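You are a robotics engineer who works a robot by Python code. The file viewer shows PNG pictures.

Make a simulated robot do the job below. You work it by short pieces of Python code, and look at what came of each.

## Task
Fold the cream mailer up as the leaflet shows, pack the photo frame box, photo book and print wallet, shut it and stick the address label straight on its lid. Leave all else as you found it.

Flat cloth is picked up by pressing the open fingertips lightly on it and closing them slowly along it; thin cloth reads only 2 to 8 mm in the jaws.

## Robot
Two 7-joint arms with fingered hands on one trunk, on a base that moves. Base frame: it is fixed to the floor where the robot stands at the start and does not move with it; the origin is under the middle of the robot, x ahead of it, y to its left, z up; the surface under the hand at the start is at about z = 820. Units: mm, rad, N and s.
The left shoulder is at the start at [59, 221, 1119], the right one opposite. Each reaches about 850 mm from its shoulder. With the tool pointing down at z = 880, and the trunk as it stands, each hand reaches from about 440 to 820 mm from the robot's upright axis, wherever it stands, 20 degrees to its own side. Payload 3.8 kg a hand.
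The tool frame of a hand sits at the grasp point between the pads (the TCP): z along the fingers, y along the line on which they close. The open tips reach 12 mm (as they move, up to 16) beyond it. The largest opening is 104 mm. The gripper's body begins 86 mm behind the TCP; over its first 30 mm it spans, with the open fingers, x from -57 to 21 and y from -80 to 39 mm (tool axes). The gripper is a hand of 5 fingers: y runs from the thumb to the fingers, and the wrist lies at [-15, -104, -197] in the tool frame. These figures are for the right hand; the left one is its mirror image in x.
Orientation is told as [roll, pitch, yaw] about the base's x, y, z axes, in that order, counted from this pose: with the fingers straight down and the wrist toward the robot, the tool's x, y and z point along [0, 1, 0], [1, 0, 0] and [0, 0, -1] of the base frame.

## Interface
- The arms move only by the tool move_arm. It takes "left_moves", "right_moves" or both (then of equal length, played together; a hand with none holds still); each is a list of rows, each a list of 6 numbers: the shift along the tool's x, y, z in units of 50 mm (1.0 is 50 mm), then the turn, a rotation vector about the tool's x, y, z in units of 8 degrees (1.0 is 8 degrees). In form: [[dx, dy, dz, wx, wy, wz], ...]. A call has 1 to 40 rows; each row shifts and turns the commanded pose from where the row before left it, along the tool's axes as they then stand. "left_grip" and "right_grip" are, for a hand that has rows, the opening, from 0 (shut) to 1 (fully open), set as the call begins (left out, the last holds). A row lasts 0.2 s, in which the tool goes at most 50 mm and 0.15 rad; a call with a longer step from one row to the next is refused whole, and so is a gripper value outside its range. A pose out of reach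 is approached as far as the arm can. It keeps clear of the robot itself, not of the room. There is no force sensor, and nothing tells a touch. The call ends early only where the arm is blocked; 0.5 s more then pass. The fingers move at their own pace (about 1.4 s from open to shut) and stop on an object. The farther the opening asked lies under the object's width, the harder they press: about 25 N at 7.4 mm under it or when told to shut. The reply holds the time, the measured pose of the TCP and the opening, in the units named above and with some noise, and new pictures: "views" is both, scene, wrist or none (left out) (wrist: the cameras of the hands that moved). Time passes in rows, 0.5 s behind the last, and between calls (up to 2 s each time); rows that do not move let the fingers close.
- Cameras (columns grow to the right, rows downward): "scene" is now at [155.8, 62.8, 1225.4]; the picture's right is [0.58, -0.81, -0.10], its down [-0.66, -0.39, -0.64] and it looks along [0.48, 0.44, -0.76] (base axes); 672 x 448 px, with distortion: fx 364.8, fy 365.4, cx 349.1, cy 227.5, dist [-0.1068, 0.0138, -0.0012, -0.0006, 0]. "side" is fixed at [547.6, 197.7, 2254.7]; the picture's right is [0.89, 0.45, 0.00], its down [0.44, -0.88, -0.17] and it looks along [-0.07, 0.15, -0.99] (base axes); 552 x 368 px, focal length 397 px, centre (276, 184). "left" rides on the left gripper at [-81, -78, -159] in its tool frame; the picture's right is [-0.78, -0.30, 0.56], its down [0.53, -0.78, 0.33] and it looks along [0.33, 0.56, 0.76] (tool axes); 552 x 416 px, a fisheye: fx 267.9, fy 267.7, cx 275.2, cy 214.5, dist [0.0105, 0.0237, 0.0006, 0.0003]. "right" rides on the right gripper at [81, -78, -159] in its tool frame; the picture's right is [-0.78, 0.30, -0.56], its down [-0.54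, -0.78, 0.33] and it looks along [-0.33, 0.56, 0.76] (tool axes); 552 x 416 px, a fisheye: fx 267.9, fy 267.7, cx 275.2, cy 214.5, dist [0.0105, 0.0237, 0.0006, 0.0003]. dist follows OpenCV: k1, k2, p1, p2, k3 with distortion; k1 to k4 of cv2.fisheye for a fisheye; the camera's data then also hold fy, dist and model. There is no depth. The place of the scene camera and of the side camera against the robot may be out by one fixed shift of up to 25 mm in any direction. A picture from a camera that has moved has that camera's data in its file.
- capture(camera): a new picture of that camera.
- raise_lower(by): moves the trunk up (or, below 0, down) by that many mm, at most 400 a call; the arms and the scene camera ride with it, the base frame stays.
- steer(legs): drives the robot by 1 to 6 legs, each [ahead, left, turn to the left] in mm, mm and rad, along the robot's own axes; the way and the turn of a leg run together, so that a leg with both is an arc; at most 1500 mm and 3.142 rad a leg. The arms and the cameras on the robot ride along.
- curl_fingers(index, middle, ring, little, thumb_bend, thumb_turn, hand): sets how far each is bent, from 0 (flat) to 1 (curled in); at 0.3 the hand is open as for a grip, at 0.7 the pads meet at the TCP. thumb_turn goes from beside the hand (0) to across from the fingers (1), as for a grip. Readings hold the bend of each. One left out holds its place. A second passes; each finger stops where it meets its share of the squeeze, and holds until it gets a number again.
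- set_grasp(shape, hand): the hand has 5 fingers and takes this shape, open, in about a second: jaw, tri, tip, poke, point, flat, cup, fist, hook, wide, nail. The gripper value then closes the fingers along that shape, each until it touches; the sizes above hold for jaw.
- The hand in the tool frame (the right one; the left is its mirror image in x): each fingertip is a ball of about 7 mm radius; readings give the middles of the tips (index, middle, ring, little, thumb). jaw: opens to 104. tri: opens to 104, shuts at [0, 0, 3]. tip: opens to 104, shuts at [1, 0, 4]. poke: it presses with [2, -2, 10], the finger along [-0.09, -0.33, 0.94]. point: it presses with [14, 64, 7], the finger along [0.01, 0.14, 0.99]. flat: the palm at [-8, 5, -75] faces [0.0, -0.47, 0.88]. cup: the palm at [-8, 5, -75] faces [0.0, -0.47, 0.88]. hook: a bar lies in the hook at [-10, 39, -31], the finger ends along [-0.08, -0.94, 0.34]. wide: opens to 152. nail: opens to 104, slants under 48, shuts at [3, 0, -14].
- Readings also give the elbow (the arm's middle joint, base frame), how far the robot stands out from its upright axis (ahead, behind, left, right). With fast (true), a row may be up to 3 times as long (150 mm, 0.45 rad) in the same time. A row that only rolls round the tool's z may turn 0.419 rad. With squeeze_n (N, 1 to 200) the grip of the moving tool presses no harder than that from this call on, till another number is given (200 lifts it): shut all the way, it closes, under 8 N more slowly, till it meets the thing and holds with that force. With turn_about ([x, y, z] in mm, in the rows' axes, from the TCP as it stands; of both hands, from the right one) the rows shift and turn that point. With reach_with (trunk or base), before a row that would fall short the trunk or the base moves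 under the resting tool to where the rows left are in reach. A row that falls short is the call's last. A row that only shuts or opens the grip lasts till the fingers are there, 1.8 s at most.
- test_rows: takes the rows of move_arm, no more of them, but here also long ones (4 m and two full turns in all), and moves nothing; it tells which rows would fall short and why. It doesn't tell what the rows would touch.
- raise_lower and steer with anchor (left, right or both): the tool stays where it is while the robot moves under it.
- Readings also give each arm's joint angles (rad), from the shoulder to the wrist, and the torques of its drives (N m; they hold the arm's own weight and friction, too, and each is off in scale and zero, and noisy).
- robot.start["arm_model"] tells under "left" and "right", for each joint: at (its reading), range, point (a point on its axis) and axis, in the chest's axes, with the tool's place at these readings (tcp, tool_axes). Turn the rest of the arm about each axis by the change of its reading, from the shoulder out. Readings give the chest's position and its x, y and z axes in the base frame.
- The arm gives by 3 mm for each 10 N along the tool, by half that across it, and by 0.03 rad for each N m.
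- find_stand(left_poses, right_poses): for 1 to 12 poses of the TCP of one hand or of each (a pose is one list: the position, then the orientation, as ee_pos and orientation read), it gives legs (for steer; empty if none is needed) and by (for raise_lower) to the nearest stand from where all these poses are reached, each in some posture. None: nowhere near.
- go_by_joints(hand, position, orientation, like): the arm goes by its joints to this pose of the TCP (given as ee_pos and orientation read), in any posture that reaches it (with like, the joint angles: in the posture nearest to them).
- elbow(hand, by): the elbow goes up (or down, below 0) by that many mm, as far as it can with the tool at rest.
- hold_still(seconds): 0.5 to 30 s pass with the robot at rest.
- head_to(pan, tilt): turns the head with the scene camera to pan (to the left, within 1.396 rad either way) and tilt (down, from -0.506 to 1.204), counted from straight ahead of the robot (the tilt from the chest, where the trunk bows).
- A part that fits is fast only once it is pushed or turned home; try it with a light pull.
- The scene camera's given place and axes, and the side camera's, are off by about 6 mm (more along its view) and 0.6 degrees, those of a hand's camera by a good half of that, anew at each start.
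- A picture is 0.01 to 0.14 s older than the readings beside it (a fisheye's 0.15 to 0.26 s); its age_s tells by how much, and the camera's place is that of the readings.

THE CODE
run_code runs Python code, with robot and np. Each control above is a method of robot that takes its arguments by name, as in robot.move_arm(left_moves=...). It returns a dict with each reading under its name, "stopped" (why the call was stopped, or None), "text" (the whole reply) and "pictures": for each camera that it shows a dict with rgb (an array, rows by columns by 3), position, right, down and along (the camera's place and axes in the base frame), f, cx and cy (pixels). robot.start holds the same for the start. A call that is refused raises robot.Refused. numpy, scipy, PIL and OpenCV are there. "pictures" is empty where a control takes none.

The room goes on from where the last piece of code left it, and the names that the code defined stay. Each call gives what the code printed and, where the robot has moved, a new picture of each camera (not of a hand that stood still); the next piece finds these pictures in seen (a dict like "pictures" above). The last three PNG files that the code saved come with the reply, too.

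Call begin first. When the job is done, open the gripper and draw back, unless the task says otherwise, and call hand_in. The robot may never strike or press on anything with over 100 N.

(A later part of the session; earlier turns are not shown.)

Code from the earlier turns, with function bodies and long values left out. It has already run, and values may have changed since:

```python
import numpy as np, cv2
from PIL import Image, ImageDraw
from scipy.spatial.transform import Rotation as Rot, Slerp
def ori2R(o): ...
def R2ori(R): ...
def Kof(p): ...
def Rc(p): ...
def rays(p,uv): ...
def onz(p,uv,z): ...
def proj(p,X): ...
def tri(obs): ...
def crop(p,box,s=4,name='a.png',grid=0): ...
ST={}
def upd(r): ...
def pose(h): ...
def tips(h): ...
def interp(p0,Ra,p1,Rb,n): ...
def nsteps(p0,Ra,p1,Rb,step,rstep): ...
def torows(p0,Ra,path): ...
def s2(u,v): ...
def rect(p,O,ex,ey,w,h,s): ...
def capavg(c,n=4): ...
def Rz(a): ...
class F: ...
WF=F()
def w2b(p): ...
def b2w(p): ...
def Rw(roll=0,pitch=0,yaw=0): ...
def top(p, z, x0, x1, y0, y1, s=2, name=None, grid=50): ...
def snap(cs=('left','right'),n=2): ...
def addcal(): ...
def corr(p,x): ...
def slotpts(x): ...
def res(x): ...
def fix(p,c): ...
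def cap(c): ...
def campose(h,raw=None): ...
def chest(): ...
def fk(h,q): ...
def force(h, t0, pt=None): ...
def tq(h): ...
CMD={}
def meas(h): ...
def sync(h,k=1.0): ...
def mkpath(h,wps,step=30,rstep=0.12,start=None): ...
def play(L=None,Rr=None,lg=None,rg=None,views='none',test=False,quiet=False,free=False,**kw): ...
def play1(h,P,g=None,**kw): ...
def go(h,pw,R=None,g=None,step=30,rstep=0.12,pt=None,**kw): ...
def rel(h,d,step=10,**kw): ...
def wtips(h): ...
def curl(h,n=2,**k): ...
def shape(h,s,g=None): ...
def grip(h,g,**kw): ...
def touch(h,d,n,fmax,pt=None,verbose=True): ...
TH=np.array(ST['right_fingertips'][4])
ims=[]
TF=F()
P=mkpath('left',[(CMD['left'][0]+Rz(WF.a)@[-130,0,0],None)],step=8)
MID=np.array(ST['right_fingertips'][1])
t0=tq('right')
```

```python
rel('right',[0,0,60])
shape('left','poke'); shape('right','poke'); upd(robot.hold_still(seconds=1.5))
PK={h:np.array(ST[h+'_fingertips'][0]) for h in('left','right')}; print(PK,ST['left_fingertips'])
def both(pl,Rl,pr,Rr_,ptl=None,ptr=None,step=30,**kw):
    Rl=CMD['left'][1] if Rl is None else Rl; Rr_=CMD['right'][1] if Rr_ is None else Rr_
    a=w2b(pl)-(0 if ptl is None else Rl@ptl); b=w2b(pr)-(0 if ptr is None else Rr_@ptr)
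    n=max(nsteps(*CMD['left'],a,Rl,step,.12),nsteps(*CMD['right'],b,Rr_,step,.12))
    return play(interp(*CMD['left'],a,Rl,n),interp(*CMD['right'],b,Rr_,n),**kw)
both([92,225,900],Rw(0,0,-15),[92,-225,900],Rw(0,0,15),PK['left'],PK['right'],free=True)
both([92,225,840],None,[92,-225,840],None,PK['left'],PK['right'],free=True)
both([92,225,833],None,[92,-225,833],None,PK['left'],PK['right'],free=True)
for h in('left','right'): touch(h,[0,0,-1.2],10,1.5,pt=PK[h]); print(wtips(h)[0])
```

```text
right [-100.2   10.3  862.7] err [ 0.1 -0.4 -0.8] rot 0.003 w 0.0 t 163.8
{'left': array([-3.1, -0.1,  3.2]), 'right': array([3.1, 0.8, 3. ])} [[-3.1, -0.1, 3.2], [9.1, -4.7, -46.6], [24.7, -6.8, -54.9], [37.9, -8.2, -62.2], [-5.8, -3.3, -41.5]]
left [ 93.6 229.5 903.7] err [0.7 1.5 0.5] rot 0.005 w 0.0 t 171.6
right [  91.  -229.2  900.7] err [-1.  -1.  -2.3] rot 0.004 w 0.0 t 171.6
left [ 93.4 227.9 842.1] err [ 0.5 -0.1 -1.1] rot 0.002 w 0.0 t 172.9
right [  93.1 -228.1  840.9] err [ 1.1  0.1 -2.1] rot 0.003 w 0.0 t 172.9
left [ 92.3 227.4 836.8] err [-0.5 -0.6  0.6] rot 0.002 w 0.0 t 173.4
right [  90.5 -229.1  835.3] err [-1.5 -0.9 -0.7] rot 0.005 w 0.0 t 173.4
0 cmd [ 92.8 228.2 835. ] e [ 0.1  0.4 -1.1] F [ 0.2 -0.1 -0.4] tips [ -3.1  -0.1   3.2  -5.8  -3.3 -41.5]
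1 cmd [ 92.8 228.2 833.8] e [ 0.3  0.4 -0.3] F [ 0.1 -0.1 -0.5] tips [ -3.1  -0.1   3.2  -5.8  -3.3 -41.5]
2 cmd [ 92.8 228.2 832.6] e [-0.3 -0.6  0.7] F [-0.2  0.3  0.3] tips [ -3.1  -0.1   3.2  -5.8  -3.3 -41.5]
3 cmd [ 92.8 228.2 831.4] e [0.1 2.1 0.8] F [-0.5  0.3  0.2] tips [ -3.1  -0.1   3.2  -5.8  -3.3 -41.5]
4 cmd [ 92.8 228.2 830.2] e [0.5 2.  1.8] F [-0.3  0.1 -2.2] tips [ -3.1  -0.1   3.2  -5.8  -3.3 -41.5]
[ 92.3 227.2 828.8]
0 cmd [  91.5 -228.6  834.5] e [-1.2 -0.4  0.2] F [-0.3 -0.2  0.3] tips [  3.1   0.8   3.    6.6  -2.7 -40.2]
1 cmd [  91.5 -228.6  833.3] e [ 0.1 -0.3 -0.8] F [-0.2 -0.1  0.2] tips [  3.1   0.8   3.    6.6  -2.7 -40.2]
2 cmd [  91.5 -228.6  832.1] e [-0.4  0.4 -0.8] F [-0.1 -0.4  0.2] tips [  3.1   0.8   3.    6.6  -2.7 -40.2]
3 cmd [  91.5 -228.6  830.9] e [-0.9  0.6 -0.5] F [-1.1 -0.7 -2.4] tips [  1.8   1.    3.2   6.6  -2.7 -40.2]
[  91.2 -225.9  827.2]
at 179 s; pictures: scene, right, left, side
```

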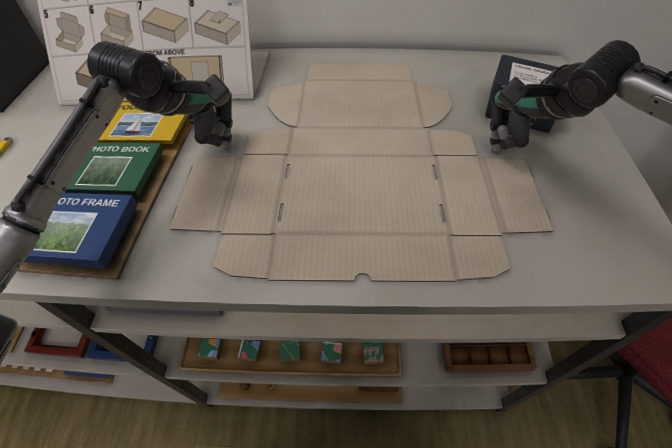

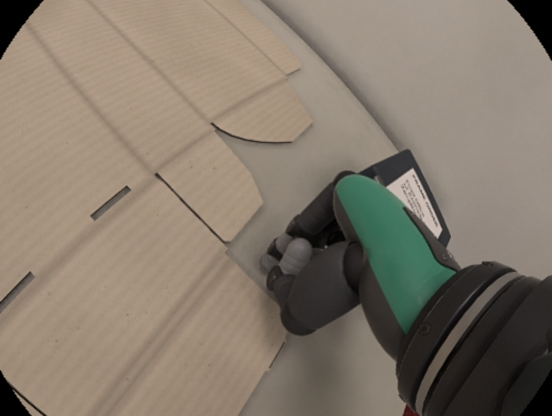

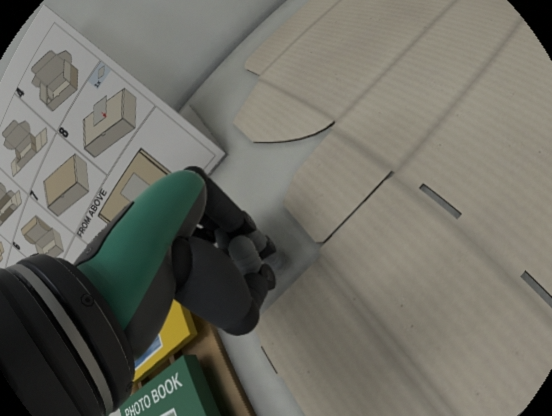

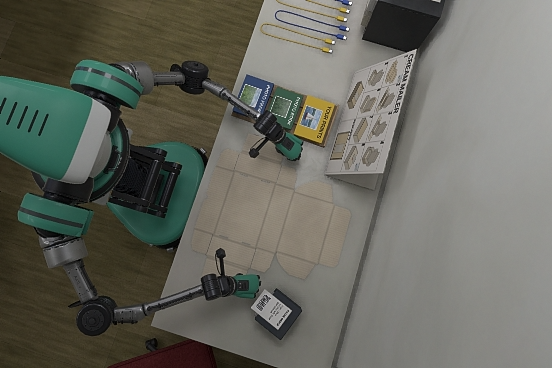

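```python
def rel2(dl,dr,step=8,**kw): return both(b2w(CMD['left'][0])+dl,None,b2w(CMD['right'][0])+dr,None,step=step,**kw)
tl,tr=tq('left'),tq('right')
rel2([-50,0,0],[-50,0,0],step=5); print(force('left',tl),force('right',tr))
top(cap('scene'),822,-320,300,-320,320,1.2,'a.png');
```

```text
left [ 44.1 227.7 831.4] err [ 1.3 -0.5  1.2] rot 0.001 w 0.0 t 181.7
right [  43.1 -227.2  830.2] err [ 1.6  1.4 -0.7] rot 0.002 w 0.0 t 181.7
[-0.1  0.5 -0.6] [1.6 0.7 0. ]
at 182 s; pictures: scene, right, left, side, a.png
```

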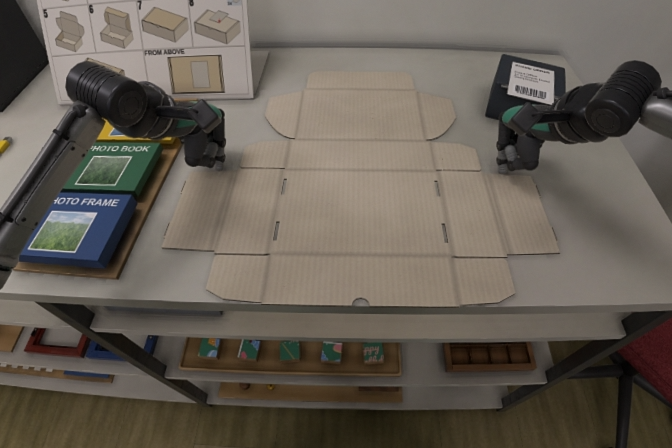

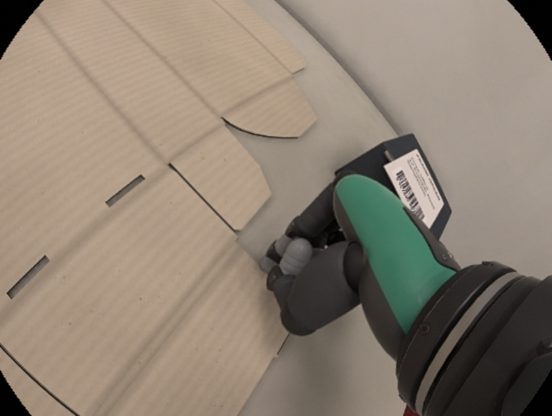

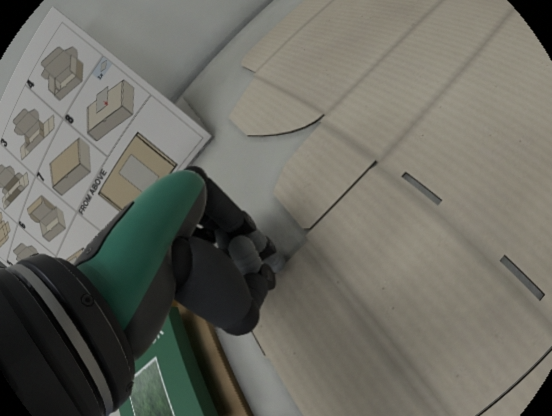

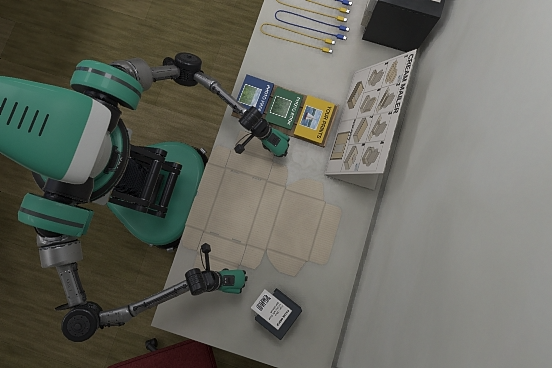

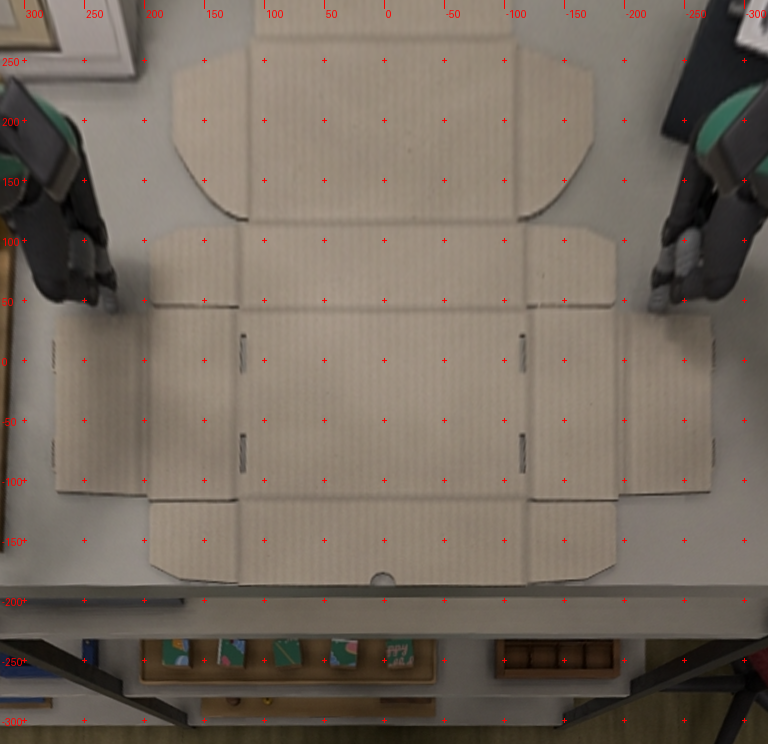

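```python
rel2([-54,0,0],[-54,0,0],step=5); print(force('left',tl),force('right',tr))
rel2([-54,0,0],[-54,0,0],step=5); print(force('left',tl),force('right',tr))
rel2([4,0,10],[4,0,10]); rel2([0,0,80],[0,0,80],step=30,free=True)
def steer(legs):
    r=upd(robot.steer(legs=legs)); CMD.clear(); sync('left'); sync('right'); print(r['robot x, y, heading']); return r
steer([[-110,0,0]])
both([-100,230,930],None,[-100,-230,930],None,free=True)
upd(robot.head_to(pan=0,tilt=0.7))
s=snap(('scene','left','right'))
top(s['scene'],822,-320,300,-320,320,1.4,'a.png');
```

```text
left [-10.3 227.2 832.6] err [ 0.9 -1.   2.4] rot 0.005 w 0.0 t 184.4
right [ -12.3 -226.6  830.8] err [ 0.2  2.  -0.1] rot 0.003 w 0.0 t 184.4
[-0.5  0.1 -4. ] [-0.4  0.7 -1.6]
left [-64.4 226.1 831. ] err [ 0.8 -2.1  0.8] rot 0.003 w 0.0 t 187.1
right [ -64.  -227.4  832.4] err [2.5 1.1 1.5] rot 0.007 w 0.0 t 187.1
[ 0.8  1.1 -5.6] [ 0.1  1.2 -8.5]
left [-60.5 226.8 840.5] err [ 0.8 -1.4  0.3] rot 0.002 w 0.0 t 188.2
right [ -60.9 -228.3  839. ] err [ 1.6  0.3 -1.9] rot 0.003 w 0.0 t 188.2
left [-59.9 228.1 918.6] err [ 1.3 -0.1 -1.6] rot 0.003 w 0.0 t 189.3
right [ -61.  -226.9  918.8] err [ 1.5  1.6 -2.1] rot 0.004 w 0.0 t 189.3
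[-256.5, 171.3, 0.175]
left [-100.3  229.4  928.3] err [-0.3 -0.6 -1.7] rot 0.001 w 0.0 t 192.6
right [ -99.1 -231.5  928.9] err [ 0.9 -1.5 -1.1] rot 0.001 w 0.0 t 192.6
at 194 s; pictures: scene, right, left, side, a.png
```

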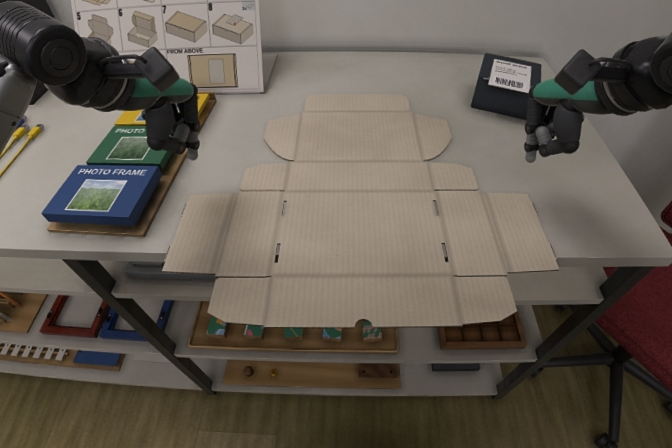

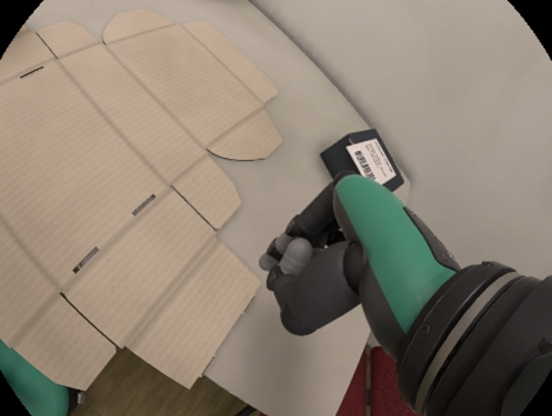

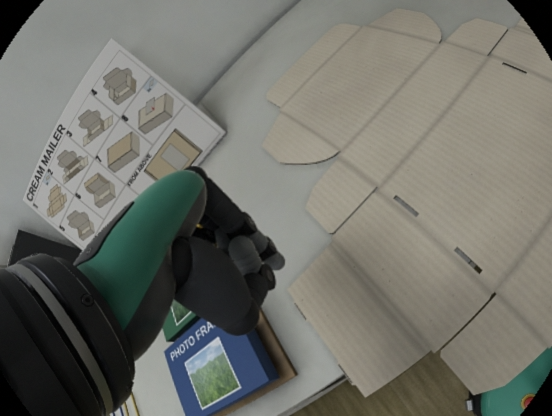

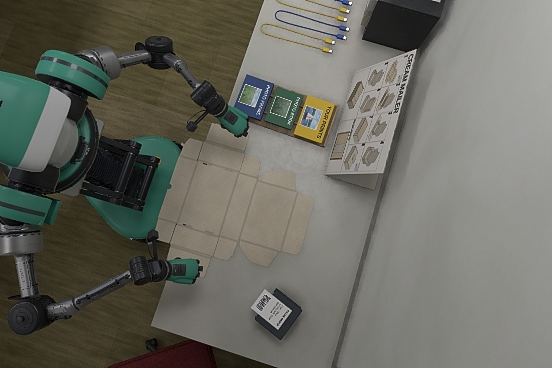

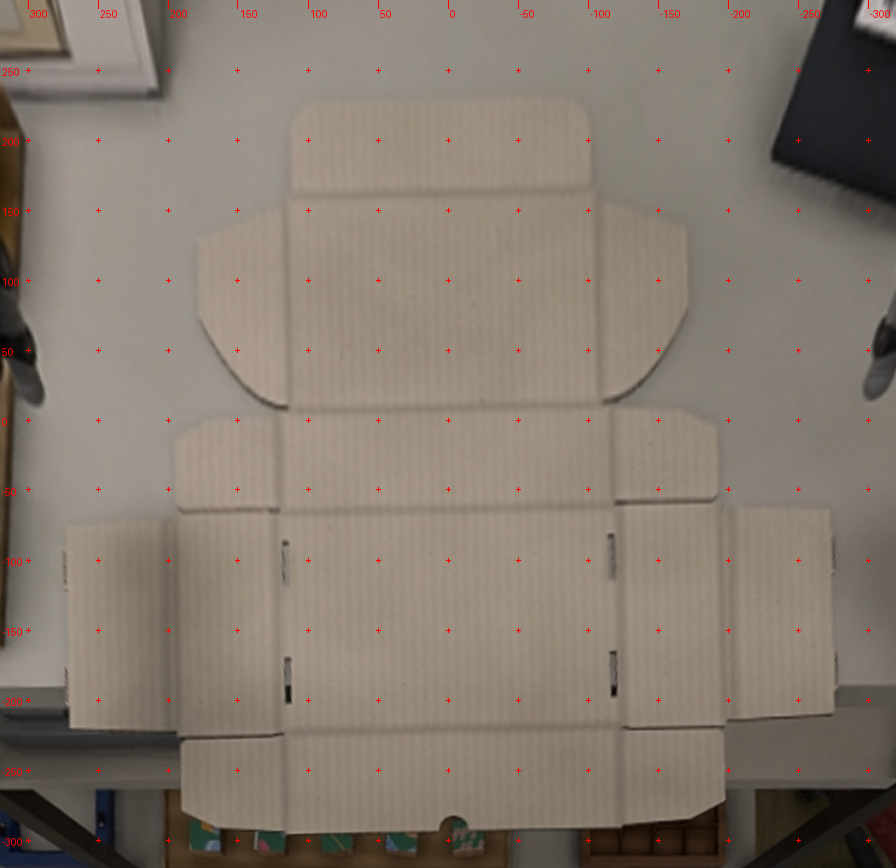

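```python
src6=r'''
ZH=821.3
def hinge(p,ax,deg):
    R=Rot.from_rotvec(np.array(ax,float)*np.radians(deg)).as_matrix(); T=np.eye(4); T[:3,:3]=R; p=np.array([p[0],p[1],ZH]); T[:3,3]=p-R@p; return T
def mir(P,s): return [(x,y*s) for x,y in P]
PAN={'base':(None,None,None,[(-78.5,-123),(78.5,-123),(78.5,123),(-78.5,123)]),
 'F':('base',(-78.5,0),(0,1,0),[(-78.5,-119),(-151.5,-119),(-151.5,-11),(-141,0),(-151.5,11),(-151.5,119),(-78.5,119)]),
 'B':('base',(78.5,0),(0,-1,0),[(78.5,-119),(151.5,-119),(151.5,119),(78.5,119)]),
 'lid':('B',(151.5,0),(0,-1,0),[(151.5,-111.5),(305,-111.5),(305,111.5),(151.5,111.5)]),
 'T':('lid',(305,0),(0,-1,0),[(305,-107),(358,-107),(372,-93),(372,93),(358,107),(305,107)])}
for n,s in(('L',1),('R',-1)):
    PAN['eF'+n]=('F',(0,119*s),(s,0,0),mir([(-81,119),(-81,194),(-134,194),(-146,170),(-150,119)],s))
    PAN['eB'+n]=('B',(0,119*s),(s,0,0),mir([(81,119),(81,194),(134,194),(146,170),(150,119)],s))
    PAN['S'+n]=('base',(0,123*s),(s,0,0),mir([(-80,123),(-80,194),(80,194),(80,123)],s))
    PAN['r'+n]=('S'+n,(0,194*s),(s,0,0),mir([(-76,194),(-76,201.5),(76,201.5),(76,194)],s))
    PAN['I'+n]=('r'+n,(0,201.5*s),(s,0,0),mir([(-76,201.5),(-73.5,273),(-55,273),(-53,276.5),(-30,276.5),(-28,273),(28,273),(30,276.5),(53,276.5),(55,273),(73.5,273),(76,201.5)],s))
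    PAN['d'+n]=('lid',(0,111.5*s),(s,0,0),mir([(153,111.5),(158,130),(178,152),(217,175),(275,175),(296,111.5)],s))
ANG={}
def Tof(n,A):
    par,p,ax,_=PAN[n]
    return np.eye(4) if par is None else Tof(par,A)@hinge(p,ax,A.get(n,0))
def ppt(n,x,y,off=0,A=None):
    # point of panel n (flat coordinates), off mm toward its inner (upper) face; work axes
    return (Tof(n,ANG if A is None else A)@[x,y,ZH+off,1])[:3]
def overlay(p,A=None,box=None,s=2,names=None,col=(255,0,0)):
    A=ANG if A is None else A; H,Wd=p['rgb'].shape[:2]; box=box or (0,0,Wd,H)
    im=crop(p,box,s,None); d=ImageDraw.Draw(im)
    for n in (names or PAN):
        P=np.array([ppt(n,x,y,0,A) for x,y in PAN[n][3]]); P=np.vstack([P,P[:1]])
        Q=np.vstack([np.linspace(P[i],P[i+1],9) for i in range(len(P)-1)])
        uv=(proj(p,w2b(Q))-box[:2]+.5)*s
        d.line([tuple(a) for a in uv],fill=col,width=1)
    return im
def findslots(p,z=822.5,win=12):
    out=[]
    for x,y in((41.7,116.6),(-41.7,116.6),(41.7,-116.6),(-41.7,-116.6)):
        im=np.array(top(p,z,x-16-win,x+16+win,y-4-win,y+4+win,3,grid=0)).astype(float)
        if (im.sum(2)==0).any(): continue
        med=np.median(im.reshape(-1,3),0); d=(med[0]-im[...,0])/med[0]; d=np.clip(d,-1,0.2); d=d-cv2.GaussianBlur(d,(0,0),15)
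        n,lab,stt,cen=cv2.connectedComponentsWithStats((d>0.06).astype(np.uint8))
        for k in range(1,n):
            x0,y0,w,hh,a=stt[k]
            if 90<hh<110 and 9<w<26 and x0>0 and y0>0:
                out.append(((x,y),(x+16+win-(y0+hh/2)/3,y+4+win-(cen[k][0]+.5)/3)))
    return out
def refit(pairs):
    a=np.array([p[0] for p in pairs]); b=np.array([p[1] for p in pairs]); ma,mb=a.mean(0),b.mean(0)
    M=(a-ma).T@(b-mb); th=np.arctan2(M[0,1]-M[1,0],M[0,0]+M[1,1]); R=Rz(th)[:2,:2]; t=mb-R@ma
    print('shift',t,'turn %.4f'%th,'res',np.abs(b-(a@R.T+t)).max().round(1),len(a))
    WF.o=w2b([t[0],t[1],0]); WF.a+=th
def inT(pw): return (w2b(pw)-TF.o)@Rz(TF.a)
def fromT(pt): return b2w(np.array(pt,float)@Rz(TF.a).T+TF.o)
LOG=[]
def upd(r):
    for k,v in r.items():
        if k not in('pictures','text'): ST[k]=v
    if r.get('stopped'): print('STOPPED:',r['stopped'])
    LOG.append(dict(ST))
    return r
'''
open('h6.py','w').write(src6); exec(src6)
WF.o=w2b([-142,-1,0]); WF.a+=0.02
for c in('scene','left','right'): print(c,np.array(findslots(s[c])).reshape(-1,4))
refit(findslots(s['left'])+findslots(s['right']))
print(findslots(s['scene']))
print('table edge',fromT([-187,-250,820]),fromT([-187,250,820]))
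overlay(s['scene'],box=(130,70,600,350),s=2.5).save('a.png')
```

```text
Traceback (most recent call last):
  File "code28", line 64, in <module>
    for c in('scene','left','right'): print(c,np.array(findslots(s[c])).reshape(-1,4))
                                                                 ~^^^
TypeError: 'int' object is not subscriptable
at 194 s; pictures: none, as the robot has not moved
```

```python
SN=snap(('scene','left','right'))
for c in('scene','left','right'): print(c,np.array(findslots(SN[c])).reshape(-1,4))
refit(findslots(SN['left'])+findslots(SN['right']))
print(np.array(findslots(SN['scene'])).reshape(-1,4))
print('table edge',fromT([-187,-250,820]),fromT([-187,250,820]))
overlay(SN['scene'],box=(130,70,600,350),s=2.5).save('a.png')
```

```text
scene [[  41.7  116.6   42.   116.8]
 [ -41.7  116.6  -42.   116.2]
 [  41.7 -116.6   41.5 -117.1]
 [ -41.7 -116.6  -42.2 -116.6]]
left [[  41.7  116.6   41.4  116.4]
 [ -41.7  116.6  -42.5  116.4]
 [  41.7 -116.6   41.2 -117.1]]
right [[  41.7  116.6   41.2  117.3]
 [  41.7 -116.6   40.4 -116.2]
 [ -41.7 -116.6  -43.4 -115.8]]
shift [-0.9  0.2] turn -0.0026 res 0.7 6
[[  41.7  116.6   42.7  116.7]
 [ -41.7  116.6  -41.4  115.8]
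 [  41.7 -116.6   42.5 -117.2]
 [ -41.7 -116.6  -40.9 -116.9]]
table edge [ -48.5 -248.4  820. ] [-39.8 251.5 820. ]
at 195 s; pictures: scene, side, a.png
```

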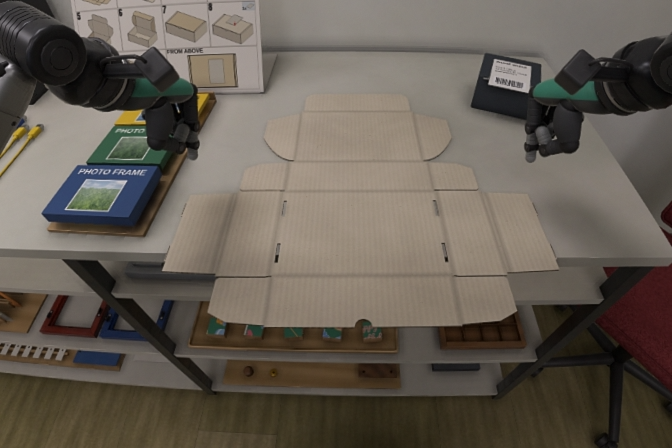

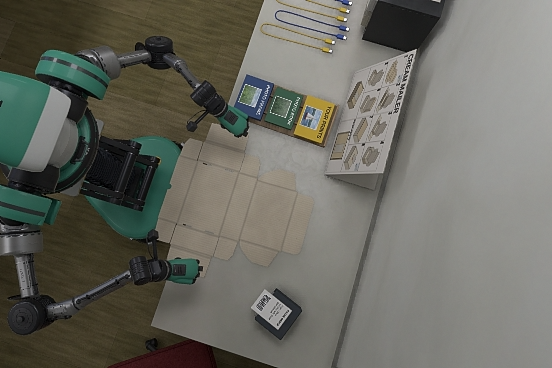

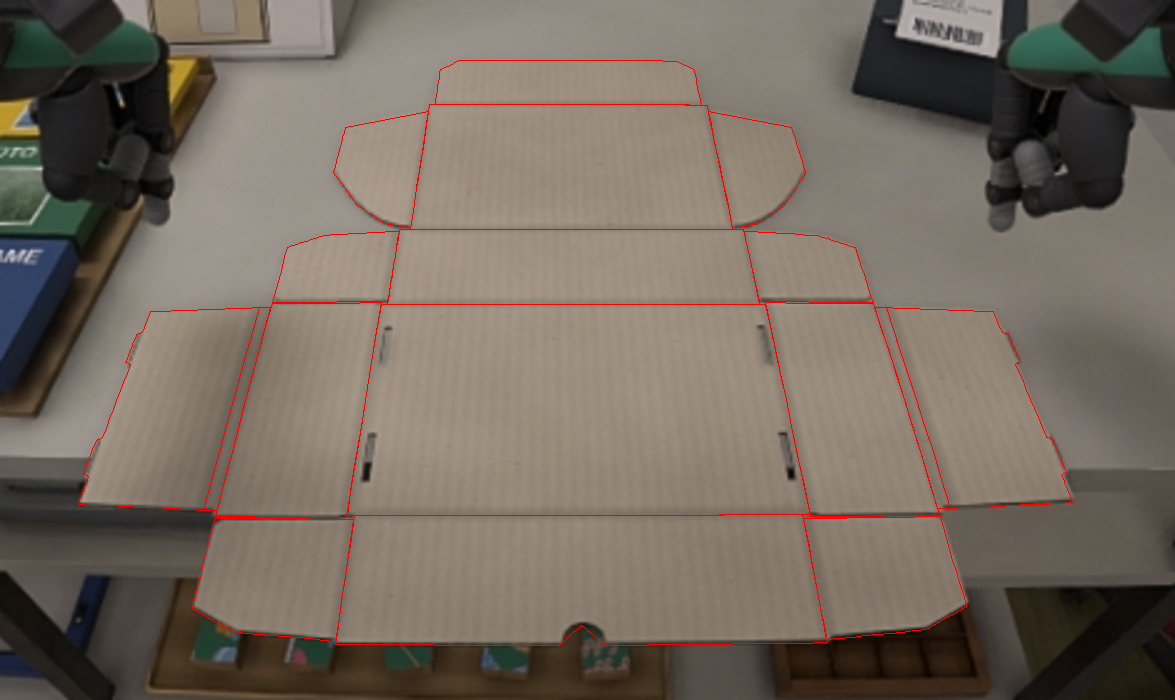

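```python
shape('left','jaw',1.0); shape('right','flat'); upd(robot.hold_still(seconds=1))
MID=np.array(ST['right_fingertips'][1]); print(MID)
def pinpath(h,x,y,yaw,z=850): return mkpath(h,[(w2b([x,y,max(z,b2w(CMD[h][0])[2])]),Rw(0,0,yaw)),(w2b([x,y,z]),None)])
P=pinpath('left',25,45,-85)
Rsp=Rw(0,-10,35)
Q=mkpath('right',[(w2b([-175,-120,900])-Rsp@MID,Rsp),(w2b([-175,-60,850])-Rsp@MID,Rsp),(w2b([-175,-60,808])-Rsp@MID,Rsp)])
def arc(n,x,y,off,a0,a1,R,pt,key=None,da=4,A=None):
    A=dict(ANG if A is None else A); out=[]; key=key or n
    for a in np.linspace(a0,a1,int(np.ceil(abs(a1-a0)/da))+1)[1:]:
        A[key]=a; Ra=R(a) if callable(R) else R
        out.append((w2b(ppt(n,x,y,off,A))-Ra@pt,Ra))
    return out
Q2=mkpath('right',[(w2b([-135,-35,808])-Rsp@MID,Rsp)],step=8,start=Q[-1])+arc('F',-135,-35,-8.5,-3,130,Rsp,MID)
print(play(P,test=True),play(None,Q+Q2,test=True))
play(P,Q,free=True)
go('left',[25,45,838],free=True); go('left',[25,45,828.5],step=4)
print(wtips('right'),ST['right_joint angles'])
```

```text
[-10.8 105.5 -20.2]
right hand would fall short: row 3, 4, 5, 6, 7, 8, 9, 10, 11, 12, 13, 14, 15, 16, 17, 18, 19, 20, 21, 22, 23, 24, 25, 26, 27, 28 (row 3: joint 4 at its end (1 is at the shoulder); short by 27.0 mm and 0.035 rad; the last pose is in reach with the trunk moved by 50.0 mm; with reach_with the robot looks for a place from which the rows are in reach)
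right fingertips at the last pose, as now bent (base frame): [[175.0, 214.0, 869.0], [200.0, 208.0, 871.0], [209.0, 186.0, 874.0], [208.0, 154.0, 882.0], [125.0, 206.0, 889.0]]
True False
left [ 33.1 127.6 930.3] err [ 8.1 82.6 80.3] rot 0.546 w 103.9 t 200.7
right [-100.3 -203.1  898. ] err [163.2 -94.3 128.2] rot 0.226 w 0.0 t 200.7
left [ 40.2  99.8 889.9] err [15.2 54.8 51.9] rot 0.356 w 103.9 t 201.4
left [ 39.9  79.7 862.2] err [14.9 34.7 33.7] rot 0.232 w 103.9 t 203.5
[[ -19.9 -156.9  925.9]
 [  -0.4 -172.3  926.1]
 [   2.1 -195.4  929.3]
 [ -11.7 -224.9  941.1]
 [ -65.9 -146.   949.4]] [1.306, 1.616, -1.265, 2.512, 1.052, -0.862, 0.672]
at 204 s; pictures: scene, right, left, side
```

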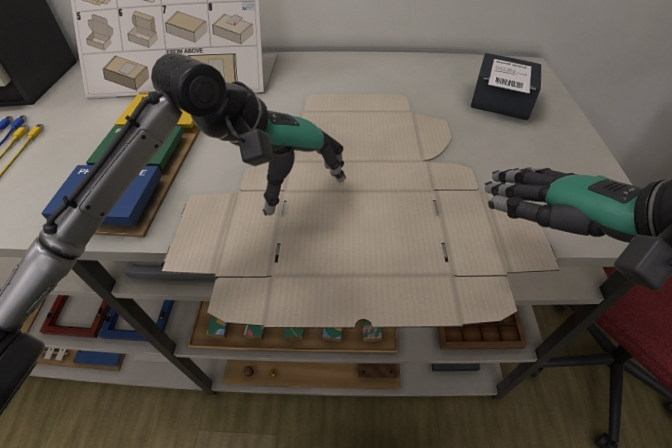

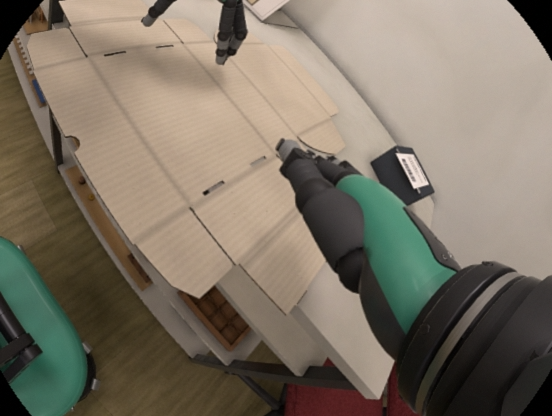

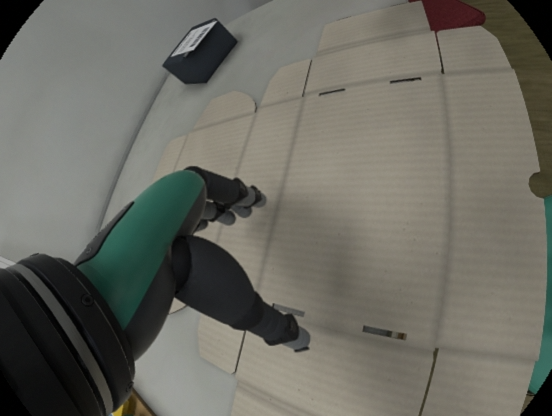

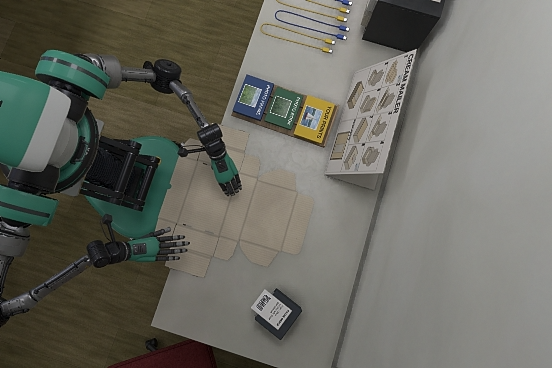

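```python
src7=r'''
_play=play
def play(L=None,Rr=None,lg=None,rg=None,test=False,tol=15,**kw):
    if test: return _play(L,Rr,test=True)
    if not _play(L,Rr,test=True): raise RuntimeError('not in reach; nothing moved')
    free=kw.pop('free',False)
    out=_play(L,Rr,lg,rg,**kw)
    bad=[h for h,P in(('left',L),('right',Rr)) if P and np.linalg.norm(pose(h)[0]-CMD[h][0])>tol]
    if bad:
        print(out['text'][:300])
        for h in bad: sync(h)
        raise RuntimeError('far from the aim: %s'%bad)
    if free:
        for h,P in(('left',L),('right',Rr)):
            if P: sync(h,0.35)
    return out
'''
open('h7.py','w').write(src7); exec(src7)
sync('left'); sync('right'); rel('left',[0,0,40],step=20)
steer([[-80,0,0]])
P=pinpath('left',25,45,-85)
Rsp=Rw(0,-5,40)
Q=mkpath('right',[(w2b([-175,-120,900])-Rsp@MID,Rsp),(w2b([-175,-60,850])-Rsp@MID,Rsp),(w2b([-175,-60,808])-Rsp@MID,Rsp)])
Q2=mkpath('right',[(w2b([-135,-35,808])-Rsp@MID,Rsp)],step=8,start=Q[-1])+arc('F',-135,-35,-8.5,-3,130,Rsp,MID)
ok=play(P,test=True),play(None,Q+Q2,test=True); print(ok)
if all(ok):
    play(P,Q,free=True)
    go('left',[25,45,838],free=True); go('left',[25,45,828.5],step=4)
    print(wtips('right'),ST['right_joint angles'],ST['left_joint angles'])
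```

```text
left [ 41.2  79.7 902.4] err [ 1.2 -0.1 -0.4] rot 0.002 w 103.9 t 204.3
[-333.9, 153.7, 0.182]
right hand would fall short: row 1, 2, 3, 4, 5, 6, 7 (row 1: joint 4 at its end (1 is at the shoulder); short by 44.0 mm and 0.14 rad; another posture of the arm reaches the last pose; with reach_with the robot looks for a place from which the rows are in reach)
right fingertips at the last pose, as now bent (base frame): [[175.0, 212.0, 871.0], [199.0, 207.0, 871.0], [211.0, 187.0, 874.0], [213.0, 155.0, 885.0], [127.0, 200.0, 894.0]]
(True, False)
at 206 s; pictures: scene, right, left, side
```

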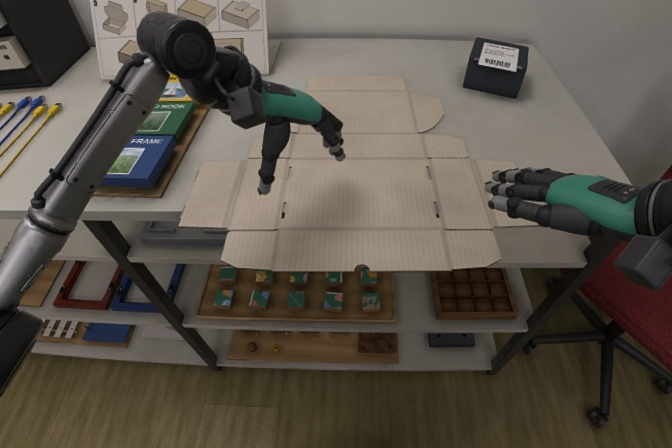

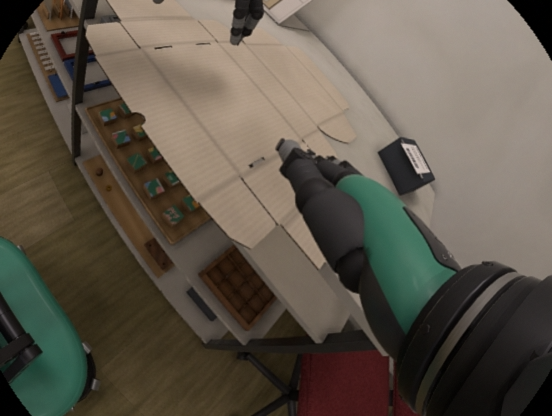

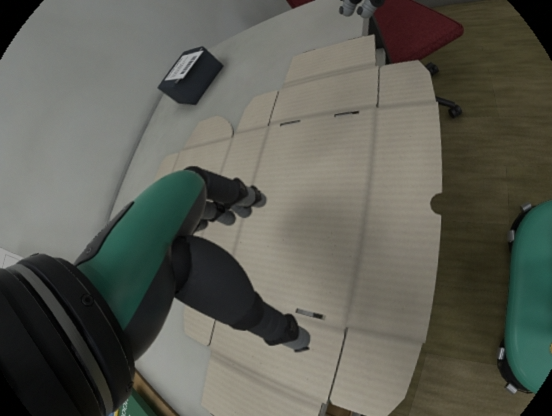

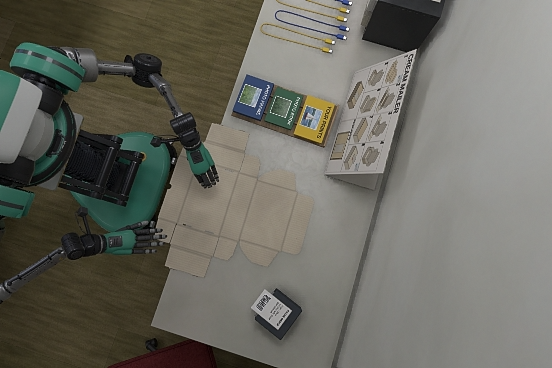

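```python
print(wtips('right')[1])
Q=mkpath('right',[(w2b([-80,-170,850])-Rsp@MID,Rsp),(w2b([-180,-65,845])-Rsp@MID,Rsp),(w2b([-180,-65,808])-Rsp@MID,Rsp)])
Q2=mkpath('right',[(w2b([-135,-35,808])-Rsp@MID,Rsp)],step=8,start=Q[-1])+arc('F',-135,-35,-8.5,-3,130,Rsp,MID)
ok=play(P,test=True),play(None,Q+Q2,test=True); print(ok)
if all(ok):
    play(None,Q[:2]); sync('right')
    Q=mkpath('right',[(w2b([-80,-170,850])-Rsp@MID,Rsp),(w2b([-180,-65,845])-Rsp@MID,Rsp),(w2b([-180,-65,808])-Rsp@MID,Rsp)])
    play(P,Q,free=True)
    go('left',[25,45,838],free=True); go('left',[25,45,828.5],step=4)
    print(wtips('right'),ST['right_joint angles'],ST['left_joint angles'])
```

```text
[ -78.5 -171.7  925.1]
right hand would fall short: row 3, 4, 5, 6 (row 3: joint 4 at its end (1 is at the shoulder); short by 4.0 mm and 0.0 rad; another posture of the arm reaches the last pose; with reach_with the robot looks for a place from which the rows are in reach)
right fingertips at the last pose, as now bent (base frame): [[175.0, 212.0, 871.0], [199.0, 207.0, 871.0], [211.0, 187.0, 874.0], [213.0, 155.0, 885.0], [127.0, 201.0, 894.0]]
(True, False)
at 206 s; pictures: scene, side
```

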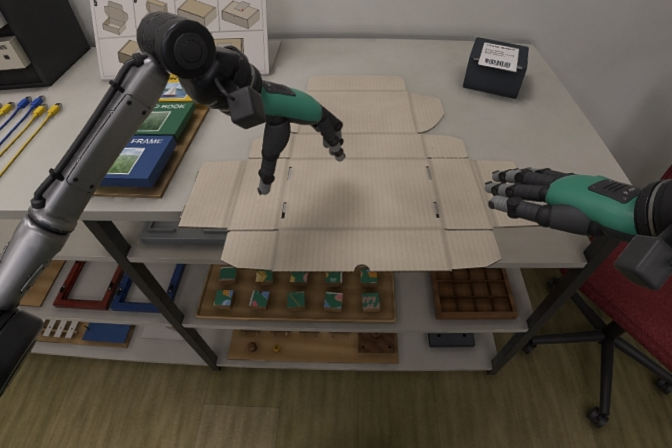

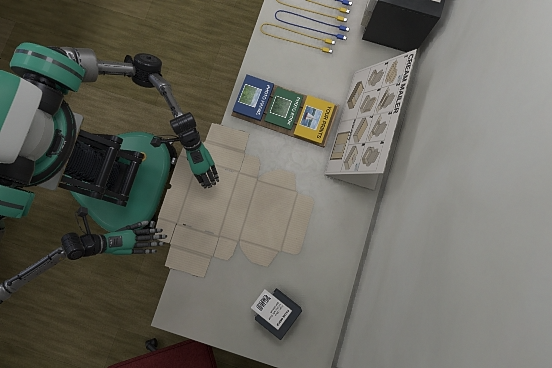

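```python
def trunk(by,**k):
    r=upd(robot.raise_lower(by=by,**k)); CMD.clear(); sync('left'); sync('right'); print(r['chest position'],r['chest axes'][0],r['trunk travel left (down, up)'])
trunk(40)
P=pinpath('left',25,45,-85); Rsp=Rw(0,-10,45)
def mkQ(): return mkpath('right',[(w2b([-70,-165,880])-Rsp@MID,Rsp),(w2b([-80,-160,850])-Rsp@MID,Rsp),(w2b([-175,-65,845])-Rsp@MID,Rsp),(w2b([-175,-65,808])-Rsp@MID,Rsp)])
Q=mkQ()
Q2=mkpath('right',[(w2b([-135,-35,808])-Rsp@MID,Rsp)],step=8,start=Q[-1])+arc('F',-135,-35,-8.5,-3,130,Rsp,MID)
ok=play(P,test=True),play(None,Q+Q2,test=True); print(ok)
if all(ok):
    play(None,Q[:2]); sync('right')
    play(P,mkQ(),free=True)
    go('left',[25,45,838],free=True); go('left',[25,45,828.5],step=4)
    print(wtips('right'),ST['right_joint angles'],ST['left_joint angles'])
```

```text
[-328.3, 158.7, 1164.9] [0.9761, 0.1762, -0.1274] [-240.0, 217.0]
(True, True)
right [-163.5 -217.   888.6] err [ 0.1 -1.4 -1.3] rot 0.002 w 0.0 t 208.2
left [ 22.4  46.1 849.8] err [-2.6  1.1 -0.2] rot 0.002 w 103.9 t 210.9
right [-253.6 -127.7  768.8] err [ 0.   0.6 -1. ] rot 0.004 w 0.0 t 210.9
left [ 24.8  45.2 838.7] err [-0.2  0.2  0.7] rot 0.001 w 103.9 t 211.5
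left [ 24.6  45.4 834.2] err [-0.4  0.4  5.7] rot 0.011 w 103.2 t 212.4
[[-198.1  -55.5  807.6]
 [-175.2  -63.4  808.1]
 [-164.5  -84.1  810.8]
 [-167.4 -117.3  820.3]
 [-247.3  -64.3  826.1]] [0.51, 1.363, -1.197, 2.361, 0.278, -0.464, 0.709] [1.119, 0.162, -0.696, 0.869, 1.237, -1.363, -1.127]
at 212 s; pictures: scene, right, left, side
```

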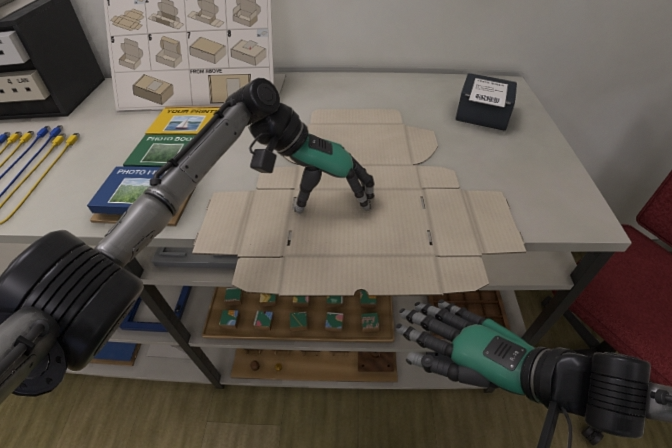

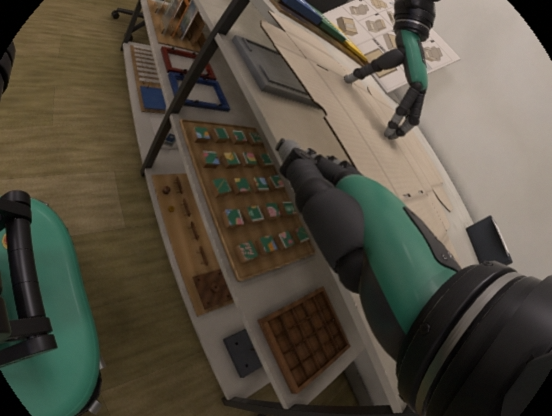

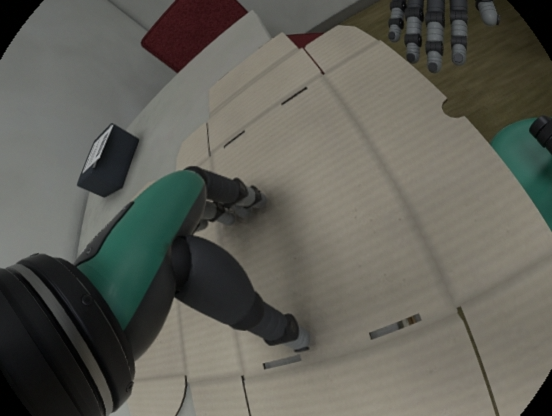

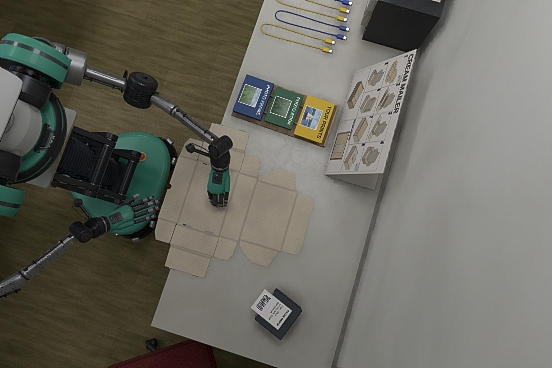

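```python
curl('right',little=0.6); print(ST['right_fingertips'])
RNG=np.array(ST['right_fingertips'][2])
go('right',[-165,-60,805],pt=RNG); go('right',[-132,-45,805],pt=RNG,step=8)
t0=tq('right')
a=-8
for a1 in (0,10,20,30,40,50):
    play(None,arc('F',-134,-45,-8,a,a1,Rsp,RNG),quiet=True); a=a1
    print(a1,force('right',t0,RNG),wtips('right')[2]-ppt('F',-134,-45,-8,{'F':a1}))
ims=[np.array(overlay(cap('left'),{'F':50},box=(250,0,552,416),s=2,names=['F','base','eFL','eFR']))]
for a1 in (40,30,20,10,0):
    play(None,arc('F',-134,-45,-8,a,a1,Rsp,RNG),quiet=True); a=a1
    print(a1,force('right',t0,RNG))
pl=cap('left')
ims.append(np.array(overlay(pl,{'F':20},box=(250,0,552,416),s=2,names=['F','base','eFL','eFR'])))
Image.fromarray(np.hstack(ims)).save('a.png')
```

```text
[[11.7, 94.8, -21.6], [-10.8, 105.5, -20.2], [-33.0, 99.0, -24.0], [-49.1, 21.2, -12.3], [40.4, 56.2, -46.3]]
right [-253.1 -101.9  765.1] err [1.2 0.7 1. ] rot 0.004 w 38.9 t 215.2
right [-221.   -86.6  765.9] err [0.3 1.  1.8] rot 0.004 w 39.3 t 216.7
0 [-0.8  0.2 -0.6] [-2.4 -0.5  0.6]
10 [ 1.8  2.3 -1.9] [-3.7 -0.5 -2.4]
20 [-0.1 -0.1  0.9] [-2.6 -0.5 -2.6]
30 [2.  1.  0.2] [-4.   0.1 -4.5]
40 [ 4.   2.2 -0.9] [-5.9  0.5 -5.4]
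50 [ 4.5  1.6 -0.2] [-6.  -1.3 -5.7]
40 [ 1.6  1.9 -0.7]
30 [ 2.4  3.3 -2.5]
20 [ 0.9  1.8 -2. ]
10 [-0.2  0.9 -2.3]
0 [-1.4  0.9 -2.6]
at 228 s; pictures: scene, right, left, side, a.png
```

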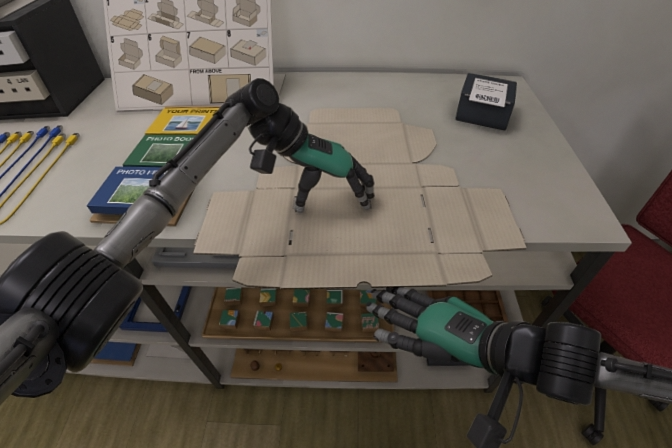

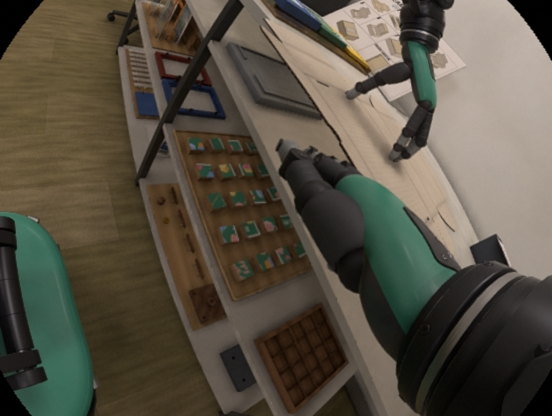

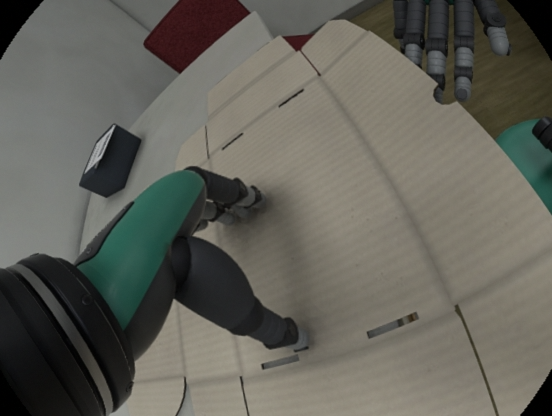

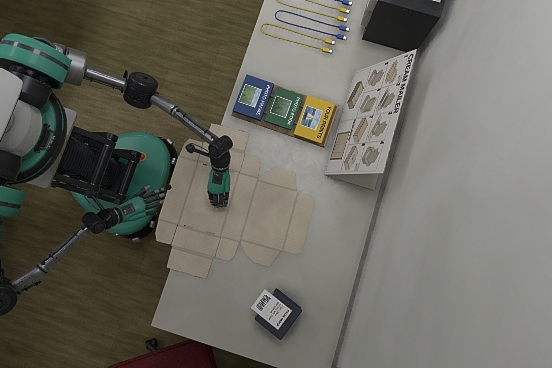

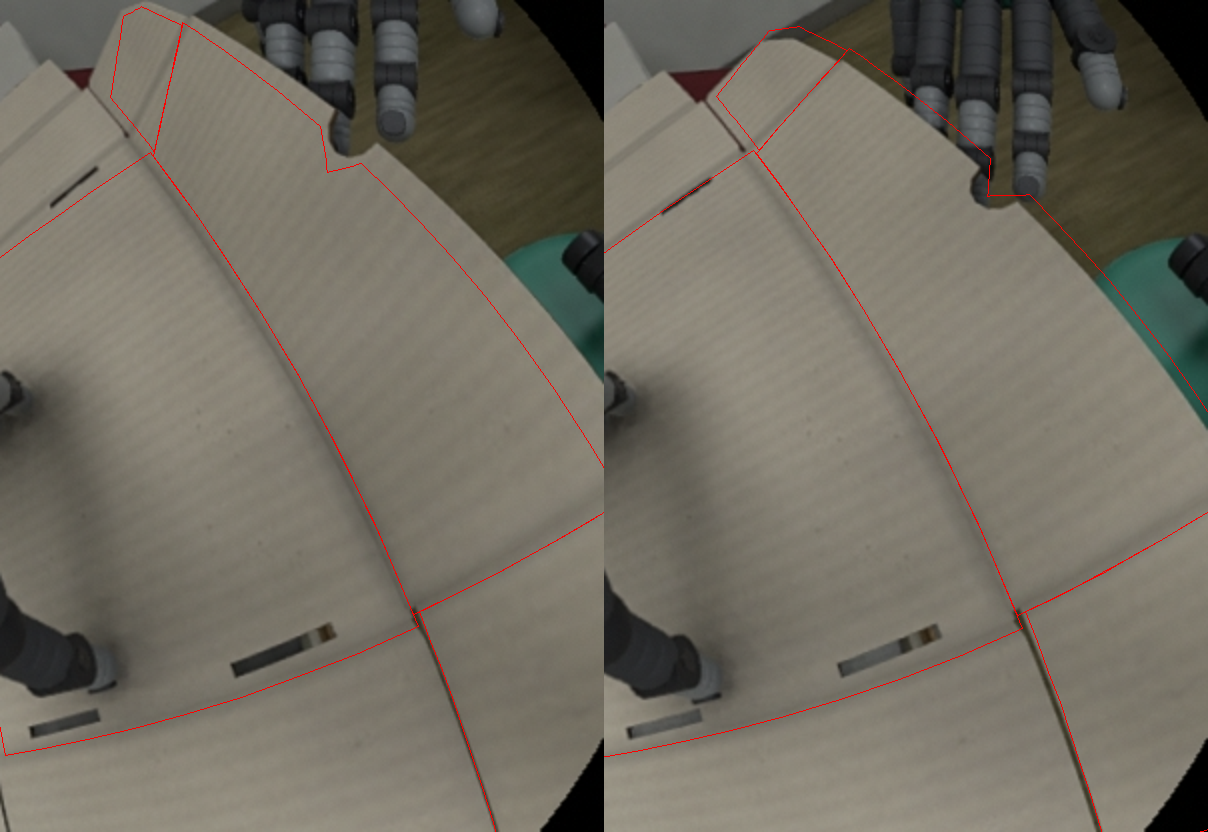

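```python
go('right',[-175,-70,800],pt=RNG,step=10)
def fan(p,n,vals,box=None,s=3,pts=None,key=None):
    H,Wd=p['rgb'].shape[:2]; box=box or (0,0,Wd,H); im=crop(p,box,s,None); d=ImageDraw.Draw(im)
    for k,v in enumerate(vals):
        A=dict(ANG); A[key or n]=v
        P=np.array([ppt(n,x,y,0,A) for x,y in (pts or PAN[n][3])])
        Q=np.vstack([np.linspace(P[i],P[i+1],9) for i in range(len(P)-1)])
        uv=(proj(p,w2b(Q))-box[:2]+.5)*s; c=[(255,0,0),(0,200,0),(0,80,255),(255,0,255),(255,160,0)][k%5]
        for a in uv[::2]: d.ellipse([a[0]-1,a[1]-1,a[0]+1,a[1]+1],fill=c)
        d.text((5,5+12*k),'%s %g'%(key or n,v),fill=c)
    return im
def side_by(ims,name='a.png'):
    H=max(i.height for i in ims); out=Image.new('RGB',(sum(i.width for i in ims),H)); x=0
    for i in ims: out.paste(i,(x,0)); x+=i.width
    out.save(name)
SN=snap(('scene','left','right'))
print(np.array(findslots(SN['left'])).reshape(-1,4))
side_by([fan(SN['right'],'F',[0,10,20],(230,0,430,250),3.5),fan(SN['left'],'F',[0,10,20],(300,0,552,250),3.5)])
```

```text
right [-264.6 -112.   761.9] err [-0.3  0.6  2.7] rot 0.004 w 39.1 t 231.7
[[  41.7  116.6   45.5  115.6]
 [ -41.7  116.6  -39.   113.9]
 [  41.7 -116.6   49.2 -119.2]
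 [ -41.7 -116.6  -34.9 -120.4]]
at 232 s; pictures: scene, right, side, a.png
```

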